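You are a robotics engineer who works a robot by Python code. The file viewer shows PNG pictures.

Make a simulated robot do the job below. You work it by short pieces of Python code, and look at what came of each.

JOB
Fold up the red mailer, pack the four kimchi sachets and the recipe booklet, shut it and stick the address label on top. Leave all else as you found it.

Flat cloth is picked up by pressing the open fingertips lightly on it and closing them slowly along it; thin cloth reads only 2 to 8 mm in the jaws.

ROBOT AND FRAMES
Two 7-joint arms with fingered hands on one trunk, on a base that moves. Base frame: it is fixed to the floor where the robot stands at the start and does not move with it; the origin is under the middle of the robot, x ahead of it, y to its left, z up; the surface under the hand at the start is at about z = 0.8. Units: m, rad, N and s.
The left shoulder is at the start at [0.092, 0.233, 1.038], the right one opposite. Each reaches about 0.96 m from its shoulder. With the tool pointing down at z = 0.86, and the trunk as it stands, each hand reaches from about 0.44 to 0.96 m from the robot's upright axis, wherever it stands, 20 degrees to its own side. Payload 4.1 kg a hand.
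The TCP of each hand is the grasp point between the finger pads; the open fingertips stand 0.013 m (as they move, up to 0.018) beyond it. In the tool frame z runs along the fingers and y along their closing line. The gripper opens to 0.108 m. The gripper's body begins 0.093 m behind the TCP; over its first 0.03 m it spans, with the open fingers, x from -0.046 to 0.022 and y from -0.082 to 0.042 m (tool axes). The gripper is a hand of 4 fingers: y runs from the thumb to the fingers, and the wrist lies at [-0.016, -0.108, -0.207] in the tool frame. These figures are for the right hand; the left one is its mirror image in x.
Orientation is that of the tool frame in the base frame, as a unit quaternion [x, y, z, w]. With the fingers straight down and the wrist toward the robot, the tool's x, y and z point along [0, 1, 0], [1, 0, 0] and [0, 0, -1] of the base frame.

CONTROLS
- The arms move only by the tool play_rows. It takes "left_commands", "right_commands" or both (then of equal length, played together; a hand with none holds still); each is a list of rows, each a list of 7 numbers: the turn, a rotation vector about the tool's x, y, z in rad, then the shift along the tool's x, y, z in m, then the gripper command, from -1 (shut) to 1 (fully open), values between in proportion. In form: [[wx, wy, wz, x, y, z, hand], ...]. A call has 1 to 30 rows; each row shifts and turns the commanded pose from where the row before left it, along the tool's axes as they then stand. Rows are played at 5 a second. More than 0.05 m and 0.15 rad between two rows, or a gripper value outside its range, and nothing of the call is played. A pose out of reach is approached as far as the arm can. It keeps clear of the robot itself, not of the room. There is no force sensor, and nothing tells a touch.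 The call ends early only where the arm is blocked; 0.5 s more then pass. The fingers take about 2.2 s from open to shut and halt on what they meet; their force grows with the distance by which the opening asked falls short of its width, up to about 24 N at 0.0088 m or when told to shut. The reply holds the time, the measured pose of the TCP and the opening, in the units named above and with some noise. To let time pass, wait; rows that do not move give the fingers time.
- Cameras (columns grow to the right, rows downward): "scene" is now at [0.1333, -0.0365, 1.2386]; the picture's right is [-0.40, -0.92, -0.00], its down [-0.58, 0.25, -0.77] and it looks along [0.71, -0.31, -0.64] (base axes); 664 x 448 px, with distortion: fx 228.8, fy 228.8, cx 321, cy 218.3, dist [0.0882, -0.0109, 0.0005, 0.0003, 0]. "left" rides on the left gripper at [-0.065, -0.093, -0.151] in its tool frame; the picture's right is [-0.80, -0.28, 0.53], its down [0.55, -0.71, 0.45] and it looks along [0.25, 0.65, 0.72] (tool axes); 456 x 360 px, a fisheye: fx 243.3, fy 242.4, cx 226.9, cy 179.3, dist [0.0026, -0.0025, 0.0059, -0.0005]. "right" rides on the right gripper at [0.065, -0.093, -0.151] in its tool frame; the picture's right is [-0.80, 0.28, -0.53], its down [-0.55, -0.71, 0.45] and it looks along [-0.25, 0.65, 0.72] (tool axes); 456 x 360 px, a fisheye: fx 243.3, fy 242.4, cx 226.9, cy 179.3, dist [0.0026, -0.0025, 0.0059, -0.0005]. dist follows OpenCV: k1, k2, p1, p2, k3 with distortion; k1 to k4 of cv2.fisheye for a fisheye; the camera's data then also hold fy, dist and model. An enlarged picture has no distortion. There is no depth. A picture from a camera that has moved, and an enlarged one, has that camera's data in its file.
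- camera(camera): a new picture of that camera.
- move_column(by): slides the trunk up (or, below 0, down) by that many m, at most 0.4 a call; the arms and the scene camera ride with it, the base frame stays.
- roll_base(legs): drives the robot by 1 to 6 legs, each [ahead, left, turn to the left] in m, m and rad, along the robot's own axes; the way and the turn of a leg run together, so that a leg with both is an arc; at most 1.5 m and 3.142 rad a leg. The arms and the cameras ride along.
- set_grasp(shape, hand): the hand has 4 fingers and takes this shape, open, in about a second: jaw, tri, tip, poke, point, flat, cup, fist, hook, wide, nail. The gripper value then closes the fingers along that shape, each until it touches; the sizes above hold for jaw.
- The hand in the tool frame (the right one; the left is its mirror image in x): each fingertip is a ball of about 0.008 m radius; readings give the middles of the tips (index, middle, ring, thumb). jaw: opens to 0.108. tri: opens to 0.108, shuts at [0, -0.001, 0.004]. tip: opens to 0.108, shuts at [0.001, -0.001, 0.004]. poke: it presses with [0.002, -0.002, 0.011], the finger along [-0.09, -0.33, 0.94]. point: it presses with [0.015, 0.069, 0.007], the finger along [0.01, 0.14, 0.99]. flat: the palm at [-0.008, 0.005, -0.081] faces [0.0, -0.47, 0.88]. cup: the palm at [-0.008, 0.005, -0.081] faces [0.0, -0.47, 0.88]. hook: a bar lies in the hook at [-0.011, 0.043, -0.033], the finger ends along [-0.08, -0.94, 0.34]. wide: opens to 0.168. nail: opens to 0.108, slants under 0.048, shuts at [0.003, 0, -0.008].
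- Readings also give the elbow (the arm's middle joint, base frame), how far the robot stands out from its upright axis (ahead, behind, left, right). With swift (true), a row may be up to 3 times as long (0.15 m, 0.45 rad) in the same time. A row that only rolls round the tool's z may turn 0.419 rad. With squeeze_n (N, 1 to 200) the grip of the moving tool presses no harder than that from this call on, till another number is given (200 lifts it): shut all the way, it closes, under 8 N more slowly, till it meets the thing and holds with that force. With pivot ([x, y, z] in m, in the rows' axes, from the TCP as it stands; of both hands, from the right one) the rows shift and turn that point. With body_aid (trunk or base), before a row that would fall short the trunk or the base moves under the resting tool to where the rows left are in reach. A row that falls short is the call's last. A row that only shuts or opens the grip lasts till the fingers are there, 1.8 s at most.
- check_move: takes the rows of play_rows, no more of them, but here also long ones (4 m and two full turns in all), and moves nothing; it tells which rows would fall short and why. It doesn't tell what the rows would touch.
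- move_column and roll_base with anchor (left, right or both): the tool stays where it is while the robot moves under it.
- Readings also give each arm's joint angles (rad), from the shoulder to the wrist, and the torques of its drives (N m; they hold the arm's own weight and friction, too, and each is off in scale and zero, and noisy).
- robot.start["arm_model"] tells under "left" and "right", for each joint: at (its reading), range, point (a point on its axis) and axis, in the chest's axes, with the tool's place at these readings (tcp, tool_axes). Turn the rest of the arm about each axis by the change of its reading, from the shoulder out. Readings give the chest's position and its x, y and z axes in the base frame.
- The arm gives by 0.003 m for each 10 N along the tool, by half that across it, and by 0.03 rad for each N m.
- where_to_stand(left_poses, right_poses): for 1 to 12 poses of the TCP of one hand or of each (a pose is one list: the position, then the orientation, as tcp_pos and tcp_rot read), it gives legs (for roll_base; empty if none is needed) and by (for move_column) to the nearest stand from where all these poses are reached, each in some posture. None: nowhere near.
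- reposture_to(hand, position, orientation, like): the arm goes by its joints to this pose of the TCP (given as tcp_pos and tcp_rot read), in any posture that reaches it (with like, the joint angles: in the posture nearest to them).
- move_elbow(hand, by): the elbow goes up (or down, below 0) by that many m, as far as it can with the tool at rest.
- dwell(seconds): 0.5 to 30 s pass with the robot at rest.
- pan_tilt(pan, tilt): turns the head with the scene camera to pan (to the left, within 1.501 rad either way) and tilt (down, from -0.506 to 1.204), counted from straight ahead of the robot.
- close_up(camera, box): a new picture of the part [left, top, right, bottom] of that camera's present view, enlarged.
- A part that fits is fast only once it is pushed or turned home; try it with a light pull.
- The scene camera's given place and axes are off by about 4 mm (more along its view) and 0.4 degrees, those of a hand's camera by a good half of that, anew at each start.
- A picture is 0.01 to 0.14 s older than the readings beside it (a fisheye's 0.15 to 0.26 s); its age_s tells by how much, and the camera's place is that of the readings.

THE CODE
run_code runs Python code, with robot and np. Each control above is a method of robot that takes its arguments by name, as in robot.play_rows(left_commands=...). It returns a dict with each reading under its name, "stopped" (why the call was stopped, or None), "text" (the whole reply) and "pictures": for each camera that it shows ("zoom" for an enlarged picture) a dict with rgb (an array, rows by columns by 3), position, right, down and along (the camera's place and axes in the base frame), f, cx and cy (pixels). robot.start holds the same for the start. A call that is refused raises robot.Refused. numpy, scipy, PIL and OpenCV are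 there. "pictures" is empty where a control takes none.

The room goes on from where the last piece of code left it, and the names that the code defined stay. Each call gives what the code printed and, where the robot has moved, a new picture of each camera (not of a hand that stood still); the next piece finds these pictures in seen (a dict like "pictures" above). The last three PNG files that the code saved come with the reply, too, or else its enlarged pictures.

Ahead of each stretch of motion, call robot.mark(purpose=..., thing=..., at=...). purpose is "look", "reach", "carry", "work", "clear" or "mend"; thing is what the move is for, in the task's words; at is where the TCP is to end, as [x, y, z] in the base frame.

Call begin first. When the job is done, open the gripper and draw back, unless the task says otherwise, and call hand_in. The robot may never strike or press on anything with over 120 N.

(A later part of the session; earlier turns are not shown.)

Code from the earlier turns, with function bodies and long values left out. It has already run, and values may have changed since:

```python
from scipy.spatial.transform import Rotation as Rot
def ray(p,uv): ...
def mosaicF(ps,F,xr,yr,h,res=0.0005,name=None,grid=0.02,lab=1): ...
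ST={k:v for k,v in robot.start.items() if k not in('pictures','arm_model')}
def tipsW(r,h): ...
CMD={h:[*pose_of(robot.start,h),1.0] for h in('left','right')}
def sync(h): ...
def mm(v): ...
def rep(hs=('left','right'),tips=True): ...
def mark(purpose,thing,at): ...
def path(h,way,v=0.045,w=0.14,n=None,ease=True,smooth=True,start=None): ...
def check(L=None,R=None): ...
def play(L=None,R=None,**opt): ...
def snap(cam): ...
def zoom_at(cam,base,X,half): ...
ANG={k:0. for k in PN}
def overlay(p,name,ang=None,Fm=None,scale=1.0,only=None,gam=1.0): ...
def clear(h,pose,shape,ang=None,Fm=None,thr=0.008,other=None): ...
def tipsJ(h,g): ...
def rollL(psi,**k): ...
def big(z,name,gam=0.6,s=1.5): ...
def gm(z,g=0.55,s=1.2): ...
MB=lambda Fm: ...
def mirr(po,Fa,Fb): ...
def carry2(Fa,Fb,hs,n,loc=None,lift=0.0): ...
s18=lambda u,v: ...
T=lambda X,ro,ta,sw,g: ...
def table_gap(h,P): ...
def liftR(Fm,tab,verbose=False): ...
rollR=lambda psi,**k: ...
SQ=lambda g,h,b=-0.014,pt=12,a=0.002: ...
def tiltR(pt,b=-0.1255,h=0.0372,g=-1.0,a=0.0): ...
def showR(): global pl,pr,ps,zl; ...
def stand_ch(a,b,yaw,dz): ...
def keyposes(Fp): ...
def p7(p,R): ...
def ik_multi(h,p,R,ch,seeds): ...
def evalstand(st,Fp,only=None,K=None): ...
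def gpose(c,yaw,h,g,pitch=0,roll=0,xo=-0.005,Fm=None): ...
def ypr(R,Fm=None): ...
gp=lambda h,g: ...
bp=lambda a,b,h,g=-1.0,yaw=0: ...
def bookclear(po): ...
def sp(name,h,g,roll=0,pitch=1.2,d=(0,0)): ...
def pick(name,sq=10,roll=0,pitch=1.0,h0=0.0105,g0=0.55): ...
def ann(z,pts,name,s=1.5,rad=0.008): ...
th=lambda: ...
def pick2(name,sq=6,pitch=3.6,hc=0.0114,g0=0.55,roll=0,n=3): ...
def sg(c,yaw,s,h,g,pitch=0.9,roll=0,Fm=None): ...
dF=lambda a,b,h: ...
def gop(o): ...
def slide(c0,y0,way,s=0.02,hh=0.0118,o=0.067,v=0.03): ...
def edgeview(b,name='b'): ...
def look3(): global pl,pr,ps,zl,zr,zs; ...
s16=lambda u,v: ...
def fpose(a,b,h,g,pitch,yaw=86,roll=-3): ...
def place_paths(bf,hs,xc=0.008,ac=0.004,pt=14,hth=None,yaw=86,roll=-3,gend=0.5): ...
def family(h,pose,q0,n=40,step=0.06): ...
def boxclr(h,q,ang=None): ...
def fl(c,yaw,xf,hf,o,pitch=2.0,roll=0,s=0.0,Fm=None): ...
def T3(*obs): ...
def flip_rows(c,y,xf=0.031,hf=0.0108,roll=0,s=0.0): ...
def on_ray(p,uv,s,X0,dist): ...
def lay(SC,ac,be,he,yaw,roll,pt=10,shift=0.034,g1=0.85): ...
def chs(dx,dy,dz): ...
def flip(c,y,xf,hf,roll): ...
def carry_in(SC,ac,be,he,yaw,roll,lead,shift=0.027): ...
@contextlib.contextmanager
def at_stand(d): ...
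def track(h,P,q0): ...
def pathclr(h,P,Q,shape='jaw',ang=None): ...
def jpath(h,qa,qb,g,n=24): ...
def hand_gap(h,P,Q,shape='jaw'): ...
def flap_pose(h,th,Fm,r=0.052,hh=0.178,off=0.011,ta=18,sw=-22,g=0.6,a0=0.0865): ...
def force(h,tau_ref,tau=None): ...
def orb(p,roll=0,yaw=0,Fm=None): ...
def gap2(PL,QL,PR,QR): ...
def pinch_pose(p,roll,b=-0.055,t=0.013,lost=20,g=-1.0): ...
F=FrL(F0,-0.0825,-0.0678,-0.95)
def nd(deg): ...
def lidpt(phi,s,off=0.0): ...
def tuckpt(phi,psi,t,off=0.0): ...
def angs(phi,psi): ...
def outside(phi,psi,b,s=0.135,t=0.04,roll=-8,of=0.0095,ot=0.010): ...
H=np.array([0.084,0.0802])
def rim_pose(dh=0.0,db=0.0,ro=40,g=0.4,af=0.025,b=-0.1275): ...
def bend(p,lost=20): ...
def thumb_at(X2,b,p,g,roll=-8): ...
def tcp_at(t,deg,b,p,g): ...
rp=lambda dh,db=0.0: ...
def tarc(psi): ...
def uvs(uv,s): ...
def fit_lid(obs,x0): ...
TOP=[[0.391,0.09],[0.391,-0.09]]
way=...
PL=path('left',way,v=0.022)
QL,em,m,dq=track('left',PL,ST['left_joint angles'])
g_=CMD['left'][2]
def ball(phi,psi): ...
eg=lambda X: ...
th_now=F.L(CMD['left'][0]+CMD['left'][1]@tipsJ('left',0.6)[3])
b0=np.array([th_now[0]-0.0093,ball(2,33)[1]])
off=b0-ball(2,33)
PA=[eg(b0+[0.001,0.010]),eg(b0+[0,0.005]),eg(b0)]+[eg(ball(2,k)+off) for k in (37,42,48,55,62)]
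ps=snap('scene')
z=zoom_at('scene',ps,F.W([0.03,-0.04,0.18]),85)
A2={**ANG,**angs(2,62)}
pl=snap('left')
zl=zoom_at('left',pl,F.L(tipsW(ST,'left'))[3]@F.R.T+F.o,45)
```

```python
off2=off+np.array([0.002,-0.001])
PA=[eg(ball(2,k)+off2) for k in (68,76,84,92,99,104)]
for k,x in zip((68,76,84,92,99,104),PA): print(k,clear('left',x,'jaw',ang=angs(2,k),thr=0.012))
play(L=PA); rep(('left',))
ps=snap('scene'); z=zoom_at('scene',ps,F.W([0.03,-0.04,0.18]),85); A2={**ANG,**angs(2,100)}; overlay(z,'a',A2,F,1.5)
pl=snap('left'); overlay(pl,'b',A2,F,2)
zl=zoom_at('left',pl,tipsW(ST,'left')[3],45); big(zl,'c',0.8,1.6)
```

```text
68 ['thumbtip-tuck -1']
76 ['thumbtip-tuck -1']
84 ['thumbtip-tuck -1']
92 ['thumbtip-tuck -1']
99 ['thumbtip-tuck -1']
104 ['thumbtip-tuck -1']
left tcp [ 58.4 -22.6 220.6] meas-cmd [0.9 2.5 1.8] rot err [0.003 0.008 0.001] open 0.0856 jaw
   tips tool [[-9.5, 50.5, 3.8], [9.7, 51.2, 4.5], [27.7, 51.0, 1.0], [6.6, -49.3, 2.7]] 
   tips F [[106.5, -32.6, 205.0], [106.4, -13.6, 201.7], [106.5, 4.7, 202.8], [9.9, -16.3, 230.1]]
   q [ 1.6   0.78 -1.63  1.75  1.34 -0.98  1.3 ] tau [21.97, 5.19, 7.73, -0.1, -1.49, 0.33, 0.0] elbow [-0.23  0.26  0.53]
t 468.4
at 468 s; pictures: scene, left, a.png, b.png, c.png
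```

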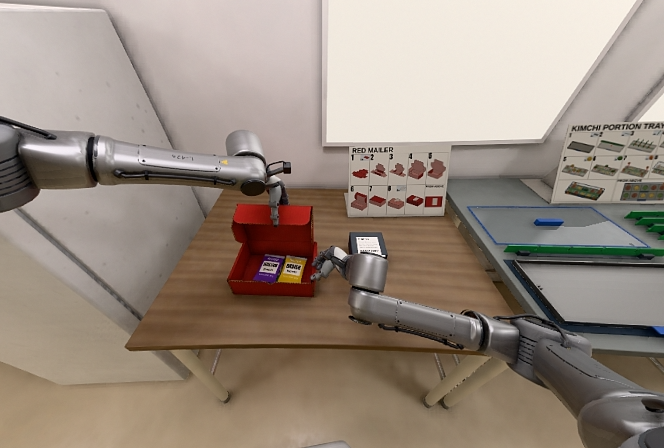

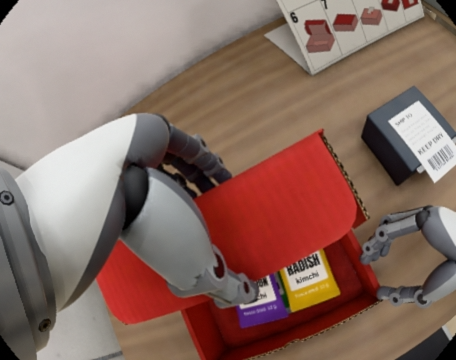

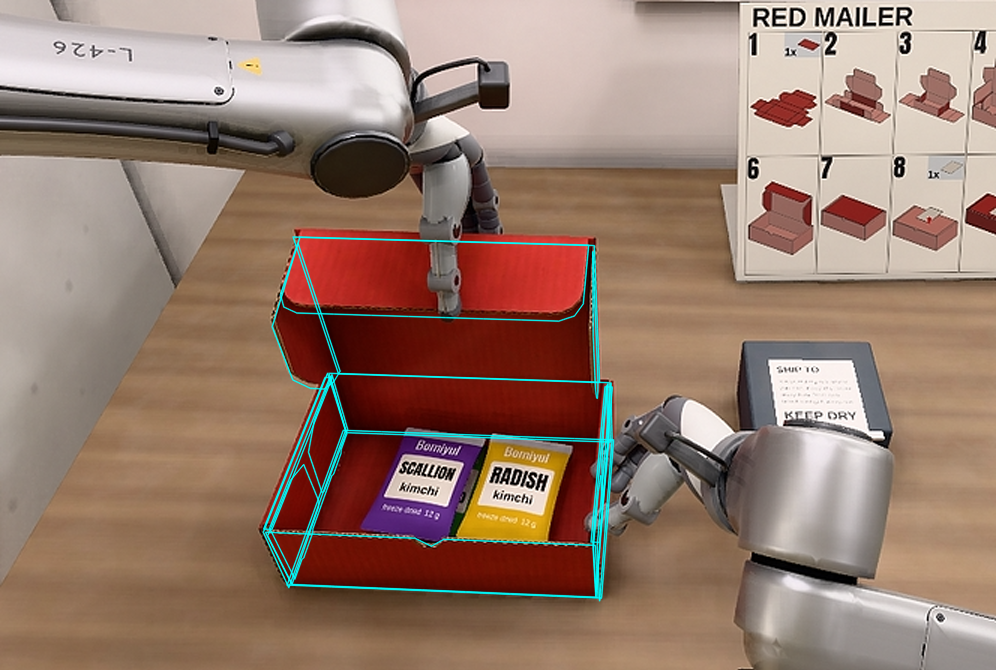

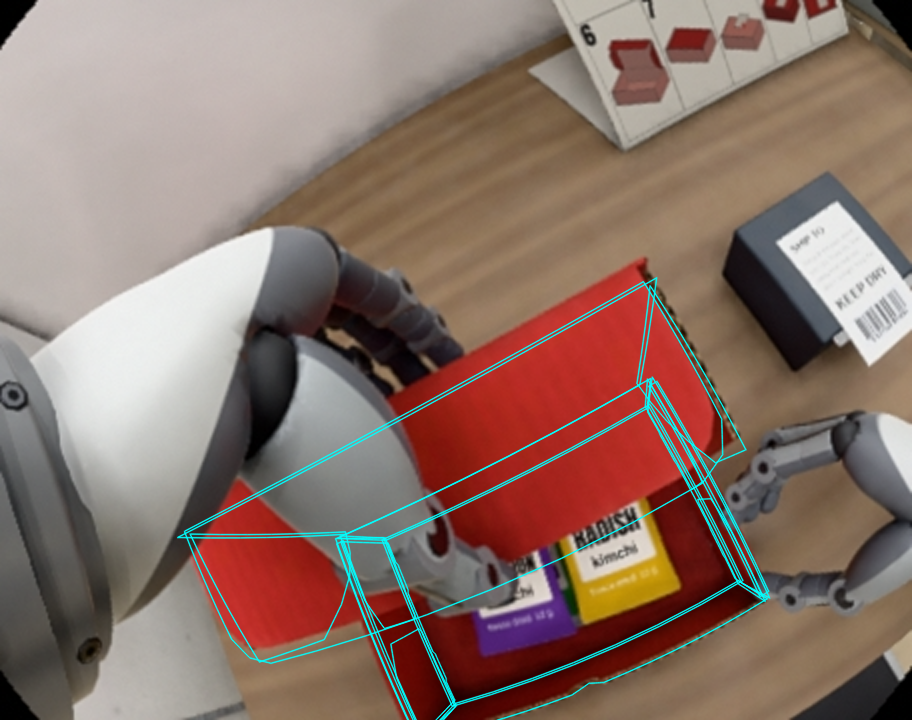

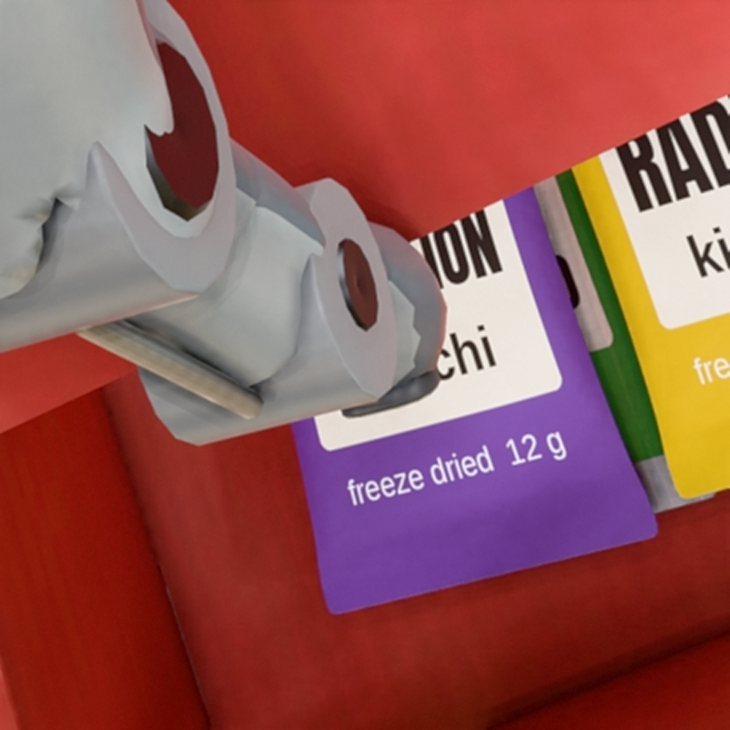

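```python
def outs(phi,psi,t,s=0.11,b=-0.018,d=(0,0)):
    po,p=outside(phi,psi,b,s,t,ot=0.0105); return (po[0]+dF(d[0],0,d[1]),po[1],po[2]),p
keys=[(0,104,0.074),(1,105,0.068),(4,105,0.060),(9,104,0.051),(15,103,0.042)]
for k in keys:
    po,p=outs(*k); print(k,'pitch %.0f g %.2f'%(p,po[2]),mm(F.L(po[0])),mm(F.L(po[0]+po[1]@tipsJ('left',po[2])[3])),clear('left',po,'jaw',ang=angs(k[0],k[1]),thr=0.01))
print(mm(F.L(CMD['left'][0]+CMD['left'][1]@tipsJ('left',0.6)[3])))
kk=np.array(keys); u=np.linspace(0,4,13); PB=[outs(*[np.interp(x,range(5),kk[:,i]) for i in range(3)],d=(-0.0008,-0.0015))[0] for x in u]
PB=path('left',[PB[0]],n=3,ease=False)+PB[1:]
Q,em,m,dq=track('left',PB,ST['left_joint angles']); print(len(PB),em,m,dq,Q[-1].round(2)); check(L=PB)
```

```text
(0, 104, 0.074) pitch -25 g 0.46 [ 53.3 -22.5 214.4] [  9.7 -18.  232. ] ['midtip-lid -0', 'thumbtip-tuck 0']
(1, 105, 0.068) pitch -26 g 0.36 [ 54.1 -22.1 214. ] [ 13. -18. 231.] ['midtip-lid -0', 'thumbtip-tuck 0']
(4, 105, 0.06) pitch -27 g 0.25 [ 51.1 -21.7 213.4] [ 12.7 -18.  229.7] ['midtip-lid -0', 'thumbtip-tuck 0']
(9, 104, 0.051) pitch -27 g 0.15 [ 44.  -21.2 212.1] [  8.  -18.  227.5] ['midtip-lid -1', 'thumbtip-tuck 0']
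(15, 103, 0.042) pitch -27 g 0.06 [ 34.6 -20.9 209.5] [  0.7 -18.  223.8] ['midtip-lid -1', 'thumbtip-tuck 0']
[  7.9 -20.  229. ]
15 3.680615636810745e-05 0.8145511982708946 0.08957605678732228 [ 1.6   0.73 -1.61  1.64  1.61 -1.08  1.13]
check: every row is in reach
left fingertips at the last pose, as now bent (base frame): [[0.666, -0.164, 0.983], [0.668, -0.146, 0.981], [0.671, -0.127, 0.981], [0.58, -0.135, 1.029]]
at 468 s; pictures: scene
```

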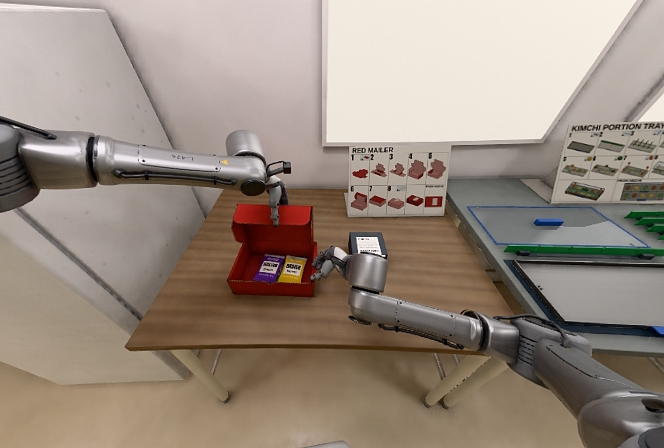

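```python
PB=[outs(*[np.interp(x,range(5),kk[:,i]) for i in range(3)],b=-0.0195,d=(-0.0005,-0.002))[0] for x in u]
PB=path('left',[PB[0]],n=3,ease=False)+PB[1:]
PB=[(p,R,PB[min(i+2,len(PB)-1)][2]) for i,(p,R,g) in enumerate(PB)]
mark('work','mailer lid',PB[-1][0]); play(L=PB); rep()
ps=snap('scene'); z=zoom_at('scene',ps,F.W([0.03,-0.04,0.16]),85); A2={**ANG,**angs(15,103)}; overlay(z,'a',A2,F,1.5)
pl=snap('left'); overlay(pl,'b',A2,F,2)
pr=snap('right'); overlay(pr,'c',A2,F,2)
```

```text
left tcp [ 35.8 -21.2 209.6] meas-cmd [1.7 1.2 2.1] rot err [-0.005 -0.005 -0.001] open 0.0585 jaw
   tips tool [[-9.3, 37.5, 4.5], [8.8, 39.3, 4.1], [28.1, 40.0, 0.8], [3.2, -35.9, 3.2]] 
   tips F [[67.8, -31.0, 189.7], [68.3, -13.0, 186.9], [69.2, 6.6, 187.1], [2.2, -18.5, 222.8]]
   q [ 1.61  0.74 -1.62  1.65  1.61 -1.07  1.14] tau [21.06, 5.42, 6.99, -0.67, -0.62, -0.3, 0.03] elbow [-0.22  0.24  0.53]
right tcp [ -48.1 -130.5   92.8] meas-cmd [ 0.7  0.2 10.5] rot err [0.013 0.011 0.   ] open 0.0315 jaw
   tips tool [[8.4, 23.6, 4.5], [-10.7, 22.9, 4.5], [-27.3, 23.7, -0.4], [-2.5, -24.5, 2.8]] 
   tips F [[-23.2, -125.3, 91.6], [-27.9, -139.3, 79.5], [-30.7, -155.0, 72.6], [-72.5, -126.5, 92.3]]
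   q [ 0.48  0.67 -1.02  2.15  0.13 -1.19  1.98] tau [7.99, 7.19, 2.96, 1.61, 0.6, -1.67, -0.89] elbow [-0.27 -0.57  0.19]
t 471.9
at 472 s; pictures: scene, left, a.png, b.png, c.png
```

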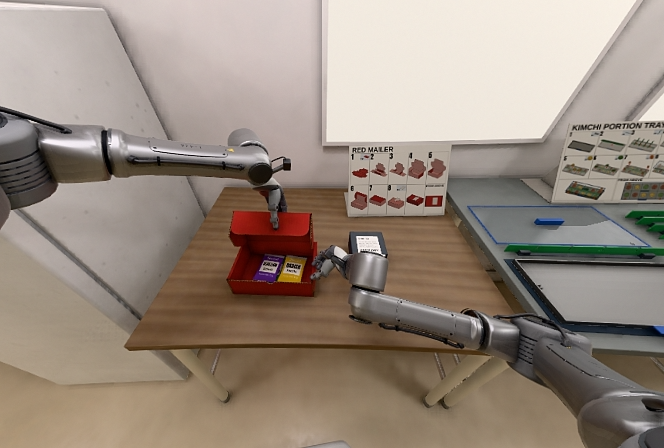

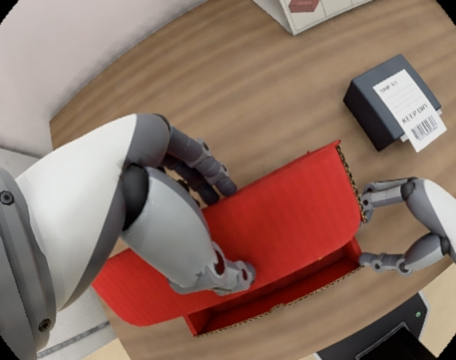

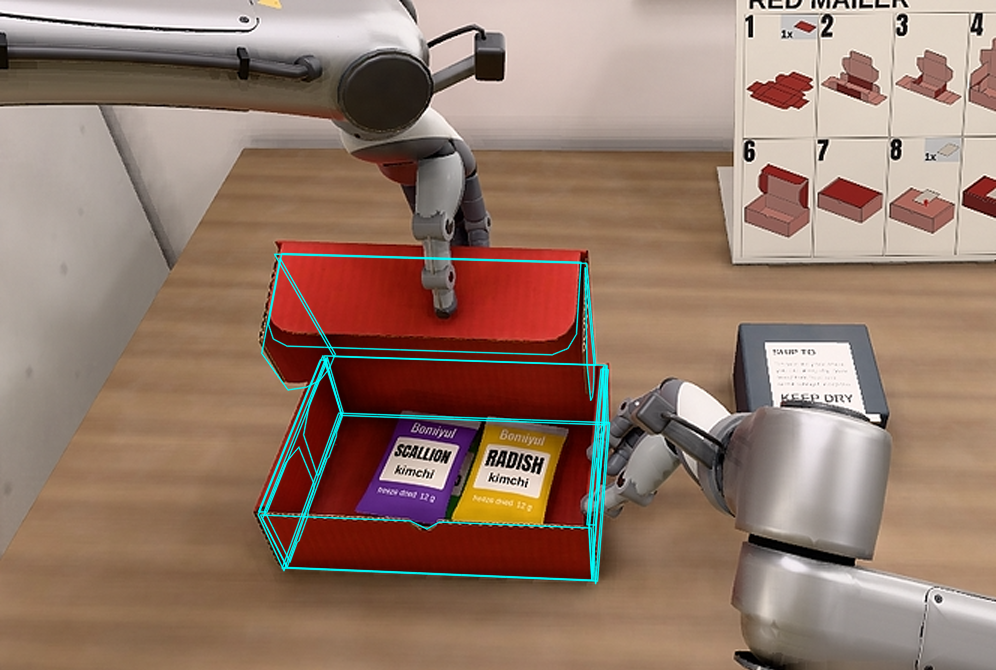

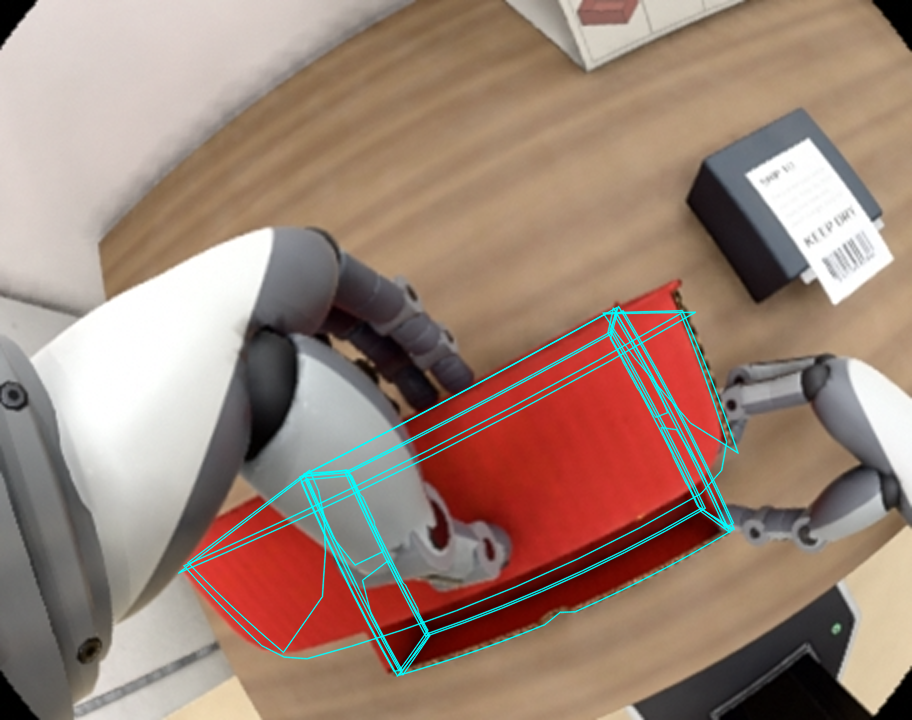

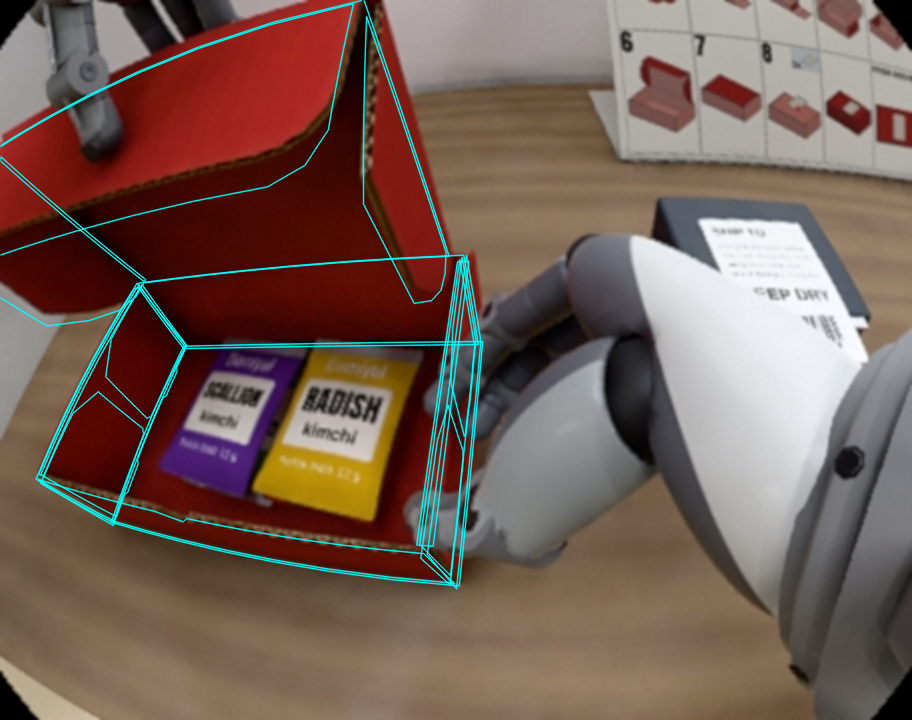

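```python
x=fit_lid([(pl,2,(679,285),'lid',[[0.3195,-0.117]]),(pl,2,(600,537),'tuck',TOP),(z,1.5,(320,335),'tuck',TOP),(z,1.5,(520,340),'tuck',TOP)],[11,103])
gg=CMD['left'][2]
PC=[outs(k,103,0.042,b=-0.0195,d=(-0.0005,-0.002))[0] for k in (17,21,25,29,33,37,40)]; PC=[(p,R,gg) for p,R,g in PC]
mark('work','mailer lid',PC[-1][0]); play(L=PC); rep(('left',))
ps=snap('scene'); z=zoom_at('scene',ps,F.W([0.0,-0.0,0.13]),70); A2={**ANG,**angs(37,103)}; overlay(z,'a',A2,F,1.5)
pl=snap('left'); overlay(pl,'b',A2,F,2)
pr=snap('right'); big(pr,'c',0.7,2)
```

```text
phi,psi [ 11.9 102.6] res [-0.5 -0.6  0.2 -0.1 -0.6  0.4]
left tcp [-14.9 -20.7 177.4] meas-cmd [1.  1.7 2.9] rot err [-0.003  0.002 -0.001] open 0.0589 jaw
   tips tool [[-8.4, 36.5, 3.6], [9.1, 38.3, 3.9], [26.8, 38.3, 1.2], [3.9, -37.8, 2.8]] 
   tips F [[21.5, -29.4, 173.6], [23.1, -12.1, 170.8], [23.1, 5.8, 171.0], [-52.8, -17.3, 175.6]]
   q [ 1.43  0.91 -1.7   2.12  0.68 -1.    1.75] tau [17.97, 4.78, 6.65, 1.1, -0.9, -0.12, 0.0] elbow [-0.26  0.31  0.49]
t 473.8
at 474 s; pictures: scene, left, a.png, b.png, c.png
```

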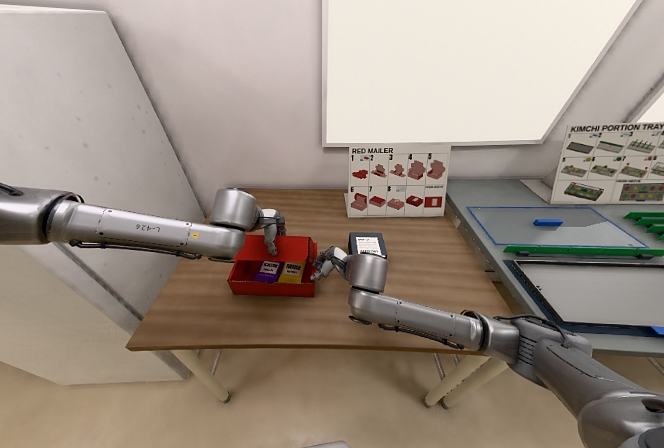

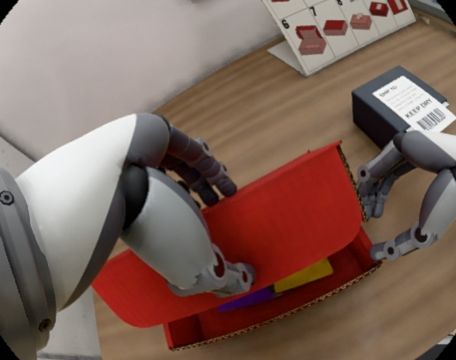

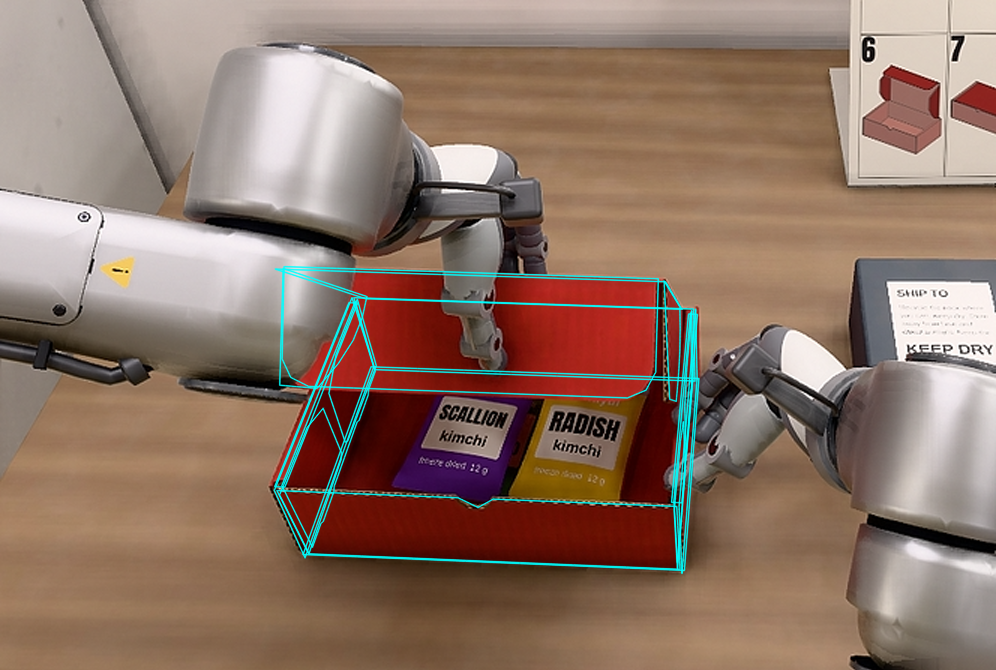

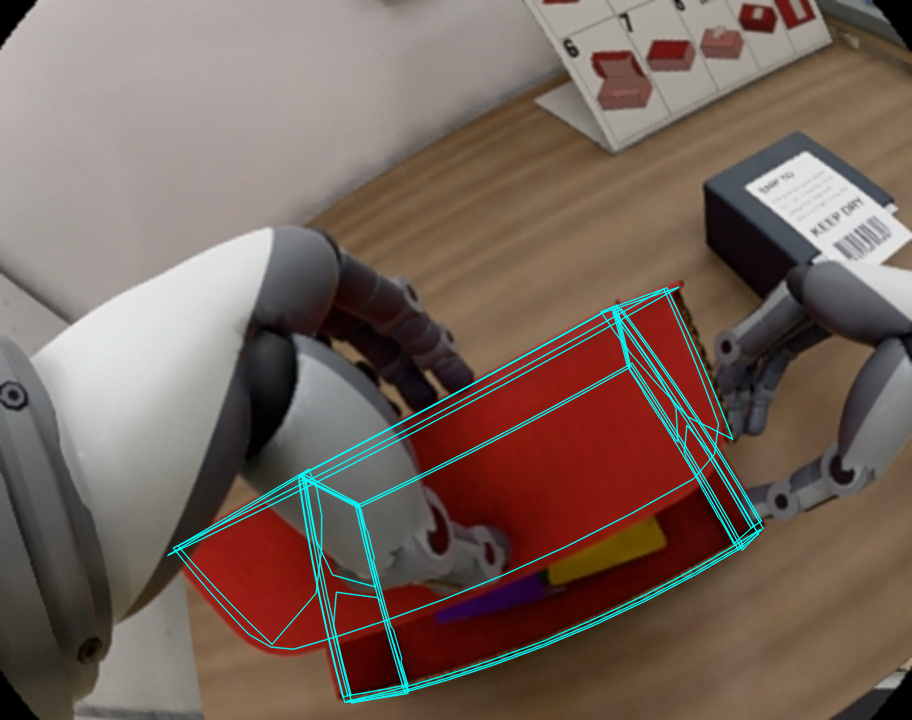

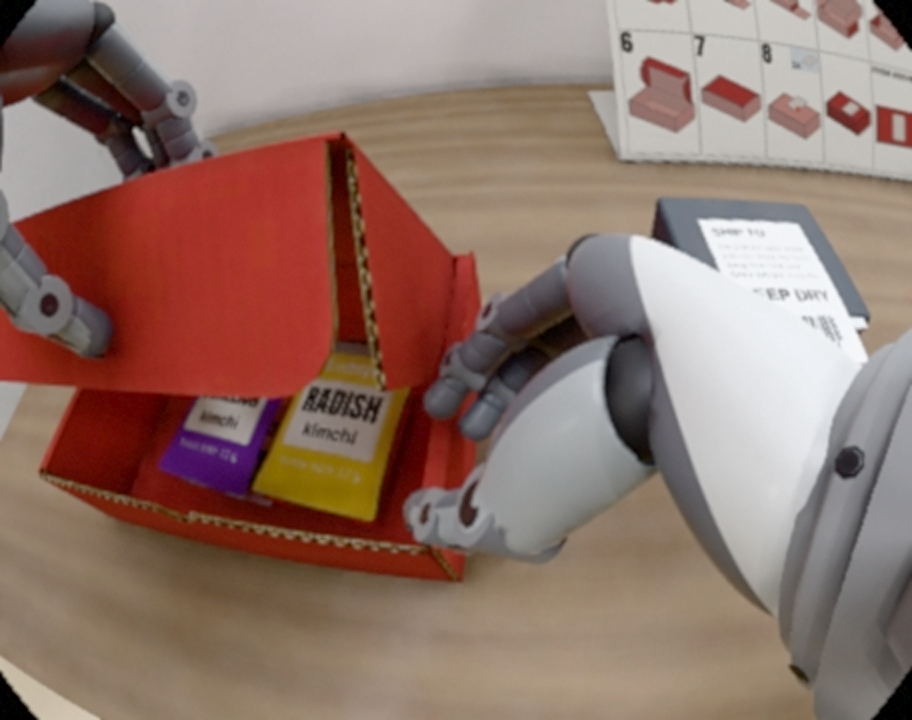

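```python
PR=[rp(-0.003),rp(0.002),rp(0.008,-0.008),rp(0.016,-0.022),rp(0.022,-0.034)]
PC=[tuple(CMD['left'])]*3+[(p,R,gg) for p,R,g in [outs(k,ps_,0.042,b=-0.0195,d=(-0.0005,-0.002))[0] for k,ps_ in ((43,103),(47,103.5),(51,104),(55,105),(58,105.5),(60,106))]]
print([round(outs(k,ps_,0.042)[0][2],2) for k,ps_ in ((43,103),(60,106))],gg)
mark('work','mailer lid',PC[-1][0]); play(L=PC,R=PR); rep(('left',))
ps=snap('scene'); z=zoom_at('scene',ps,F.W([0.0,-0.0,0.10]),60); A2={**ANG,**angs(57,106)}; overlay(z,'a',A2,F,1.5)
pl=snap('left'); overlay(pl,'b',A2,F,2)
pr=snap('right'); big(pr,'c',0.7,2)
```

```text
[0.06, 0.04] 0.06479799357671068
left tcp [-41.6 -19.8 135.3] meas-cmd [0.4 2.4 1.2] rot err [0.    0.001 0.   ] open 0.0588 jaw
   tips tool [[-8.4, 36.5, 3.6], [9.6, 37.9, 4.6], [27.3, 37.4, 0.2], [3.9, -36.8, 3.4]] 
   tips F [[-6.3, -28.7, 144.8], [-3.8, -11.0, 142.0], [-4.9, 7.1, 143.6], [-75.1, -16.4, 119.7]]
   q [ 1.16  0.9  -1.76  2.19 -0.07 -1.18  1.99] tau [16.3, 4.29, 6.05, 4.1, -1.02, -0.09, 0.12] elbow [-0.29  0.33  0.39]
t 476.1
at 476 s; pictures: scene, right, left, a.png, b.png, c.png
```

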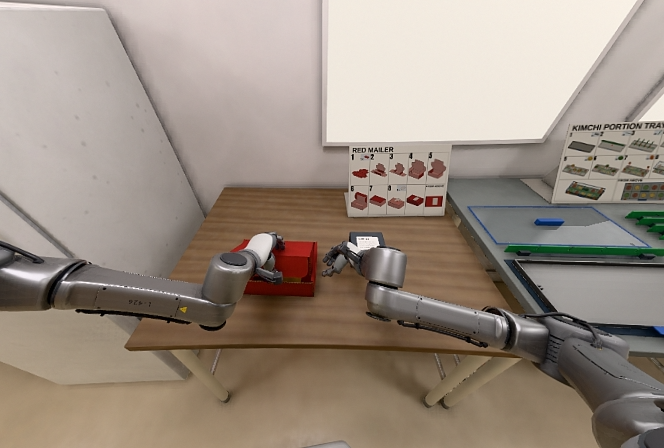

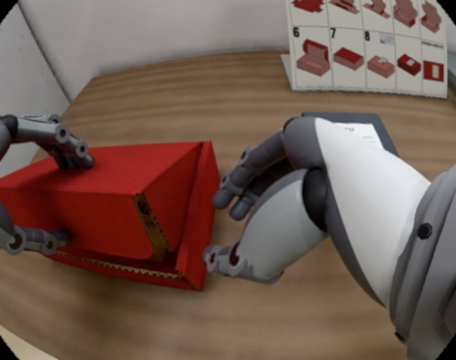

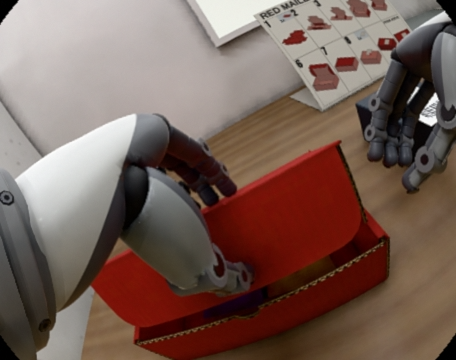

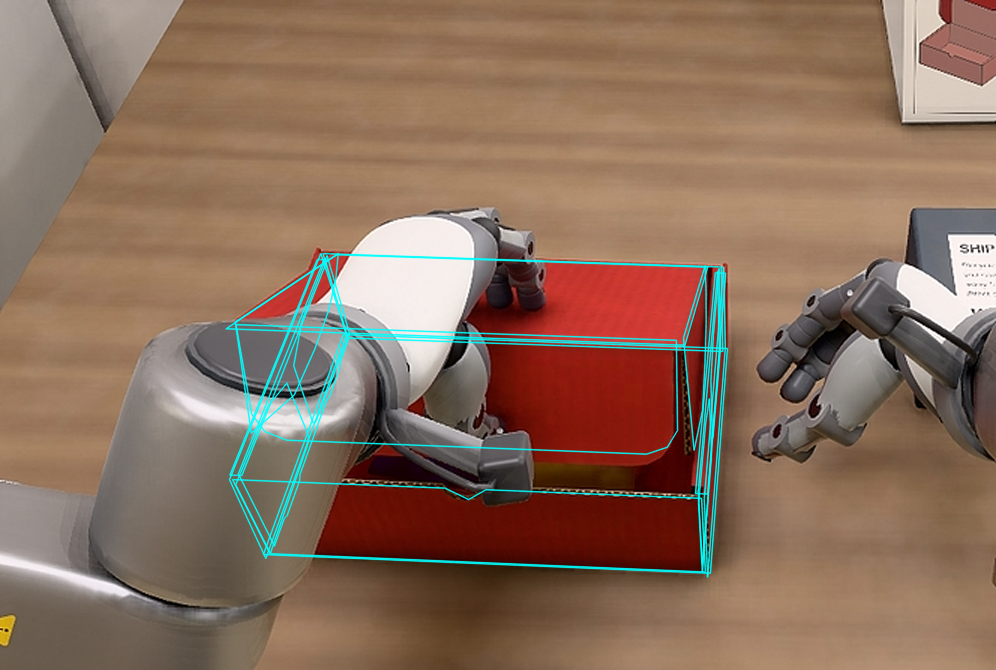

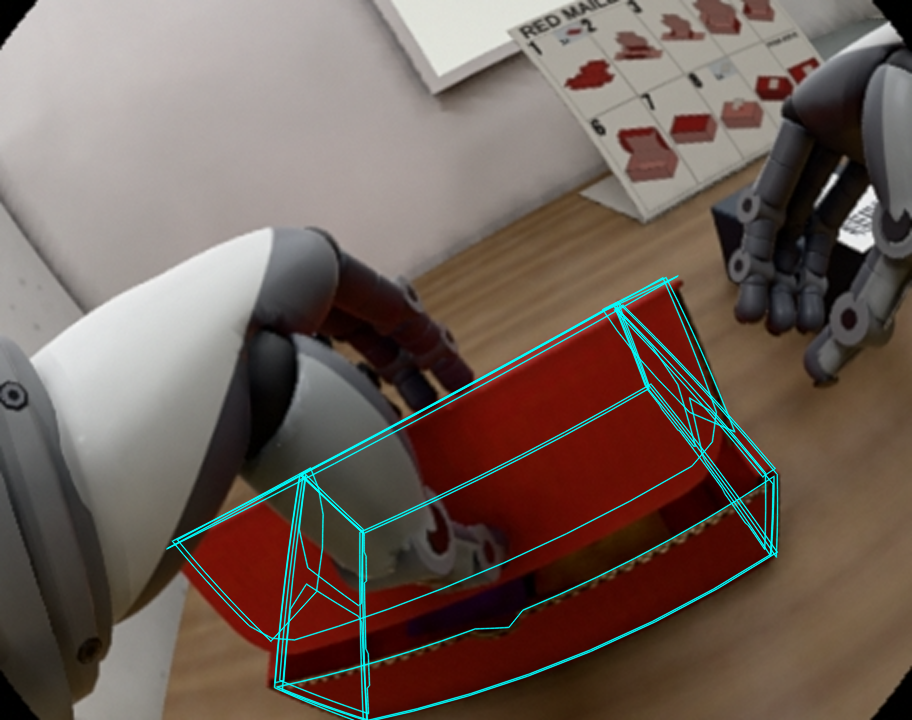

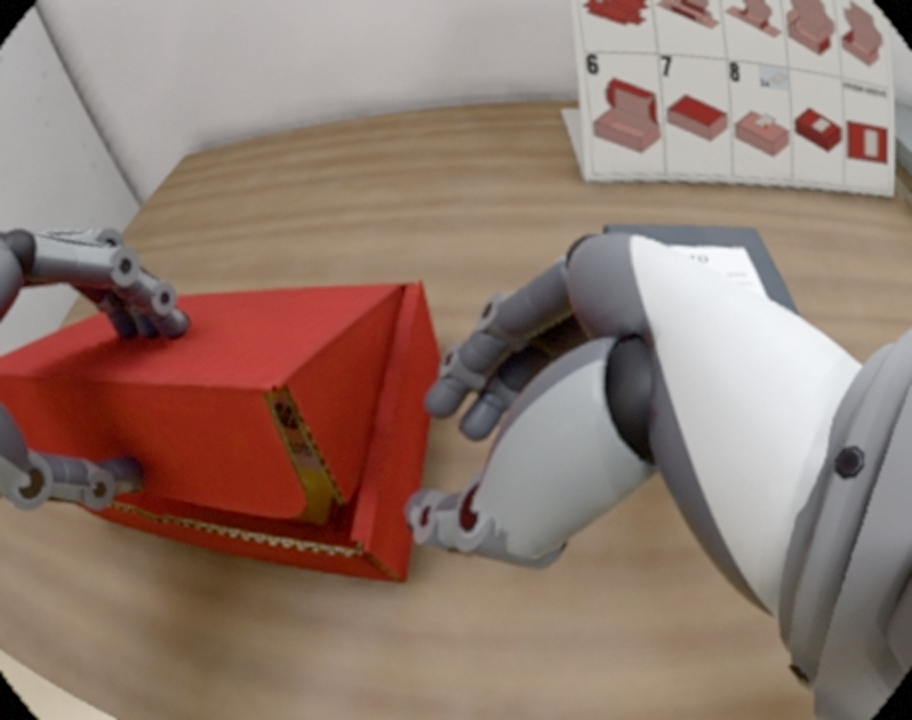

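```python
obs=[(pl,2,(680,286),'lid',[[0.3195,-0.117]]),(pl,2,(600,536),'tuck',TOP),(z,1.5,(600,462),'tuck',TOP),(pr,2,(230,513),'tuck',TOP),(pr,2,(282,388),'lid',[[0.3195,-0.117]])]
x=fit_lid(obs,[58,106]); tip=tuckpt(x[0],x[1],0.0715,0.0015); print(mm(tip),'radius',np.linalg.norm(tip-H))
# direct: tuck edge and front wall edge as lines along b, from pairs of cameras
def line_ah(obs):
    A=[];B=[]
    for p,s,uv in obs:
        d=(ray(p,uvs(uv,s))[0]@F.R)[[0,2]]; o=F.L(p['position'])[[0,2]]; n=np.array([-d[1],d[0]])/np.linalg.norm(d); A.append(n); B.append(n@o)
    X=np.linalg.lstsq(np.array(A),np.array(B),rcond=None)[0]; return mm(X),mm(np.array(A)@X-B)
print('tuck',line_ah([(pl,2,(600,536)),(z,1.5,(600,462)),(pr,2,(230,513))]))
print('wall',line_ah([(pl,2,(640,557)),(z,1.5,(600,492)),(pr,2,(280,541))]))
print(mm(F.L(pl['position'])),mm(F.L(pr['position'])),mm(F.L(z['position'])))
zr=zoom_at('right',pr,F.W([-0.075,-0.10,0.09]),60); big(zr,'a',0.7,1.6)
zl=zoom_at('left',pl,F.W([-0.075,0.10,0.09]),45); big(zl,'b',0.5,1.6)
```

```text
phi,psi [ 58.3 101.9] res [ 0.3 -0.9  1.2 -0.5  1.2 -0.5 -1.2  1.1 -0.3]
[-77.3  97.2] radius 0.16219435059472923
tuck (array([-77.1,  99.2]), array([ 0.9, -0.8, -0. ]))
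wall (array([-81.4,  78.2]), array([ 1. , -0.8, -0.2]))
[-179.8  -62.3  254.1] [-127.6 -199.2  283.1] [-468.3 -169.4  675.9]
at 476 s; pictures: a.png, b.png
```

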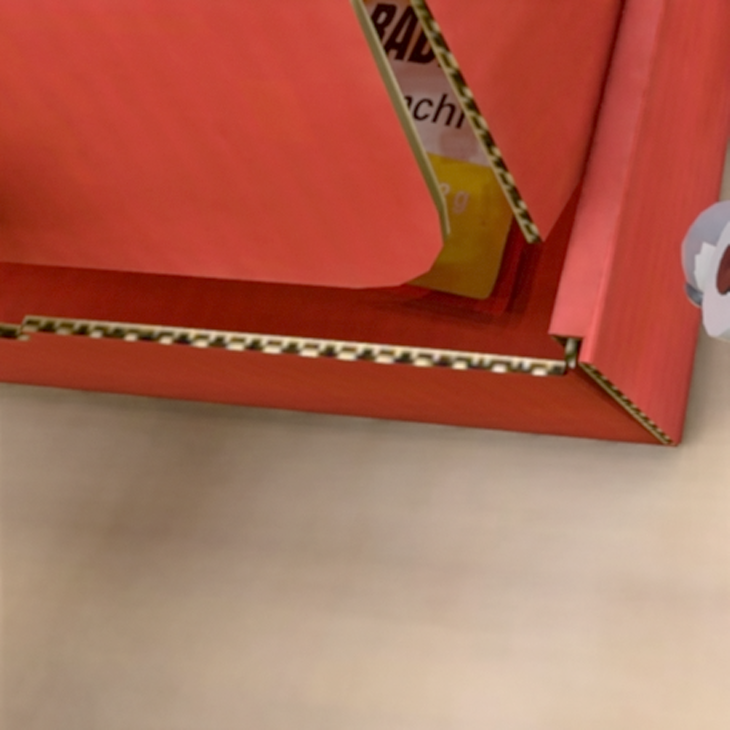

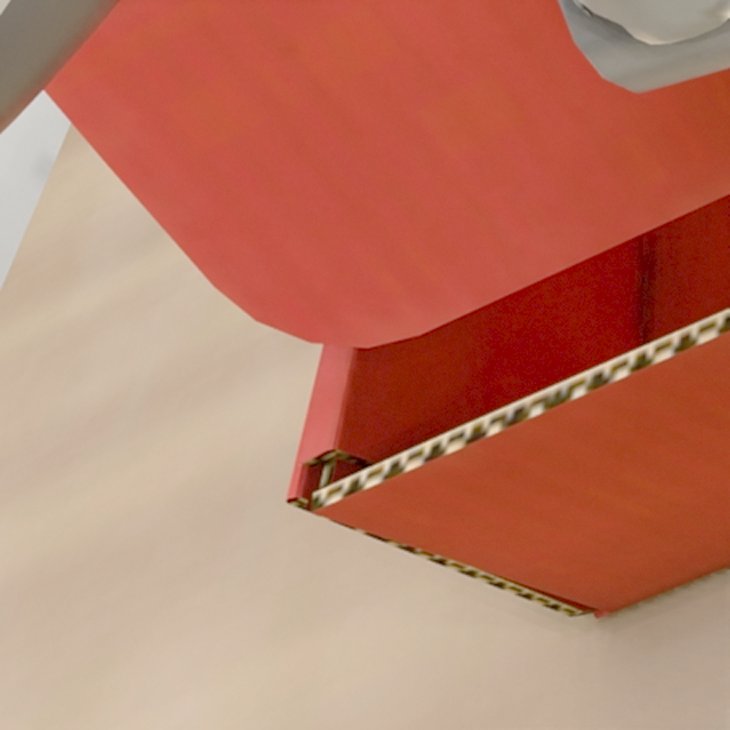

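```python
def aboutH(po,deg):
    p,R,g=po; Ry=F.R@Rot.from_euler('y',-deg,degrees=True).as_matrix()@F.R.T; o=F.W([H[0],0,H[1]]); return (o+Ry@(p-o),Ry@R,g)
pc,Rc,gc=CMD['left']; g2=gc-0.095; tight=(pc+Rc@np.array([0,0.0025,0]),Rc,g2)
PD=[(pc+Rc@np.array([0,0.001,0]),Rc,g2),aboutH(tight,0.7),aboutH(tight,1.6),aboutH(tight,3)]
mark('work','mailer tuck flap',aboutH(tight,9)[0]); play(L=PD); print(ST['left_opening'],mm(F.L(tipsW(ST,'left'))).tolist())
ps=snap('scene'); z=zoom_at('scene',ps,F.W([0.0,-0.0,0.10]),60); pl=snap('left'); pr=snap('right')
zr=zoom_at('right',pr,F.W([-0.075,-0.10,0.09]),60); big(zr,'a',0.7,1.6)
A2={**ANG,**angs(61.3,108)}; overlay(z,'b',A2,F,1.5); overlay(pl,'c',A2,F,2)
```

```text
0.0561 [[-7.3, -30.8, 139.5], [-4.9, -13.0, 138.9], [-5.1, 5.9, 140.3], [-72.4, -19.1, 113.5]]
at 477 s; pictures: scene, left, a.png, b.png, c.png
```

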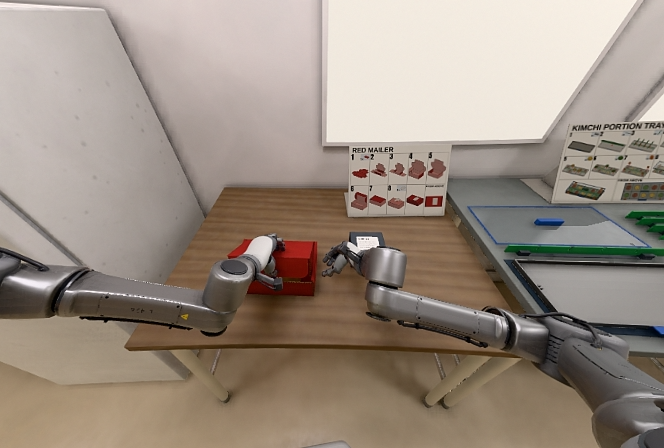

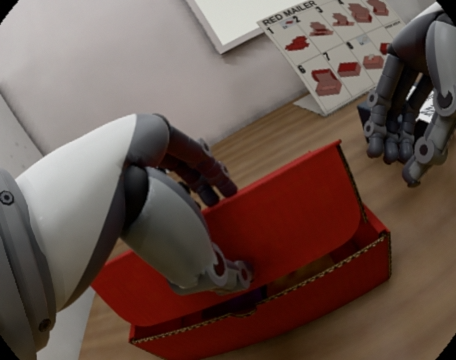

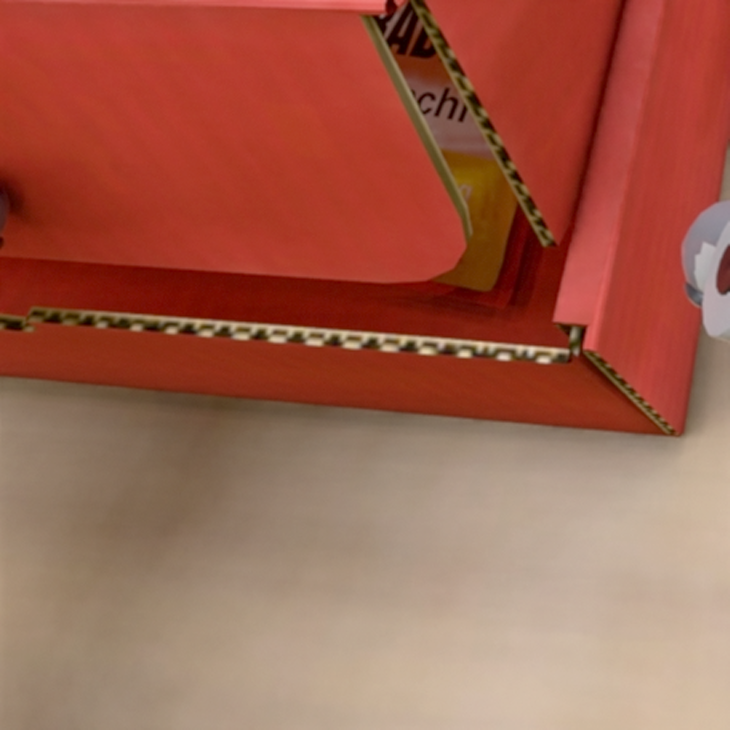

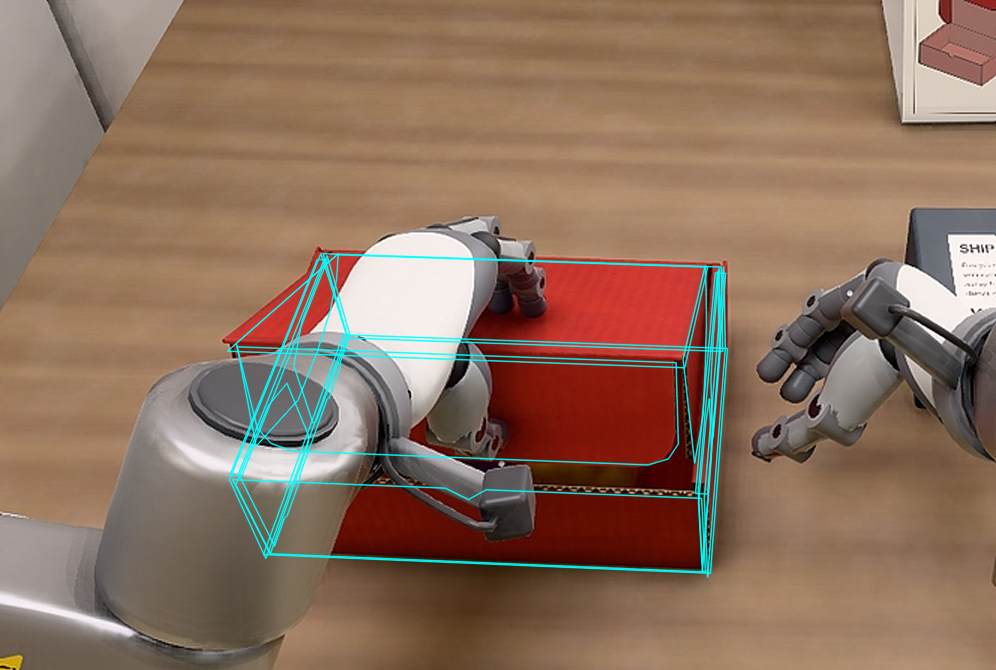

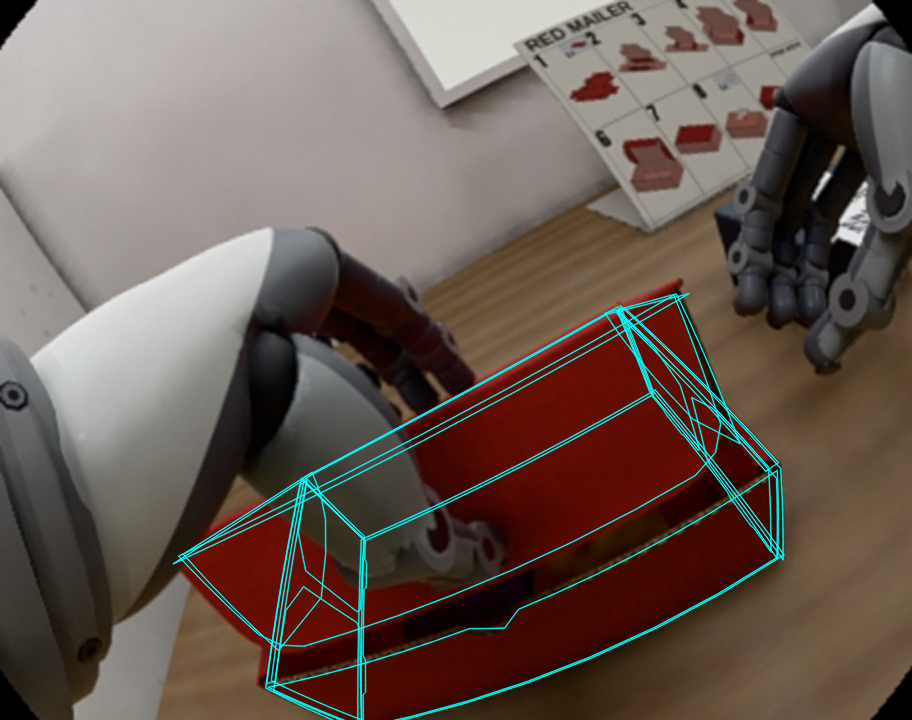

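```python
zl=zoom_at('left',pl,F.W([-0.075,-0.07,0.09]),45); big(zl,'a',0.5,1.6)
zs=zoom_at('scene',ps,F.W([-0.075,-0.08,0.09]),16); big(zs,'b',0.5,1.5)
print('tuck',line_ah([(pl,2,(600,536)),(z,1.5,(600,462)),(zr,1.6,(250,273))]))
print('wall',line_ah([(pl,2,(640,549)),(z,1.5,(600,489)),(zr,1.6,(300,337))]))
```

```text
tuck (array([-71.9,  89.7]), array([ 1.7, -1.9,  0.2]))
wall (array([-80.6,  79.8]), array([ 0.8, -0.8, -0. ]))
at 477 s; pictures: a.png, b.png
```

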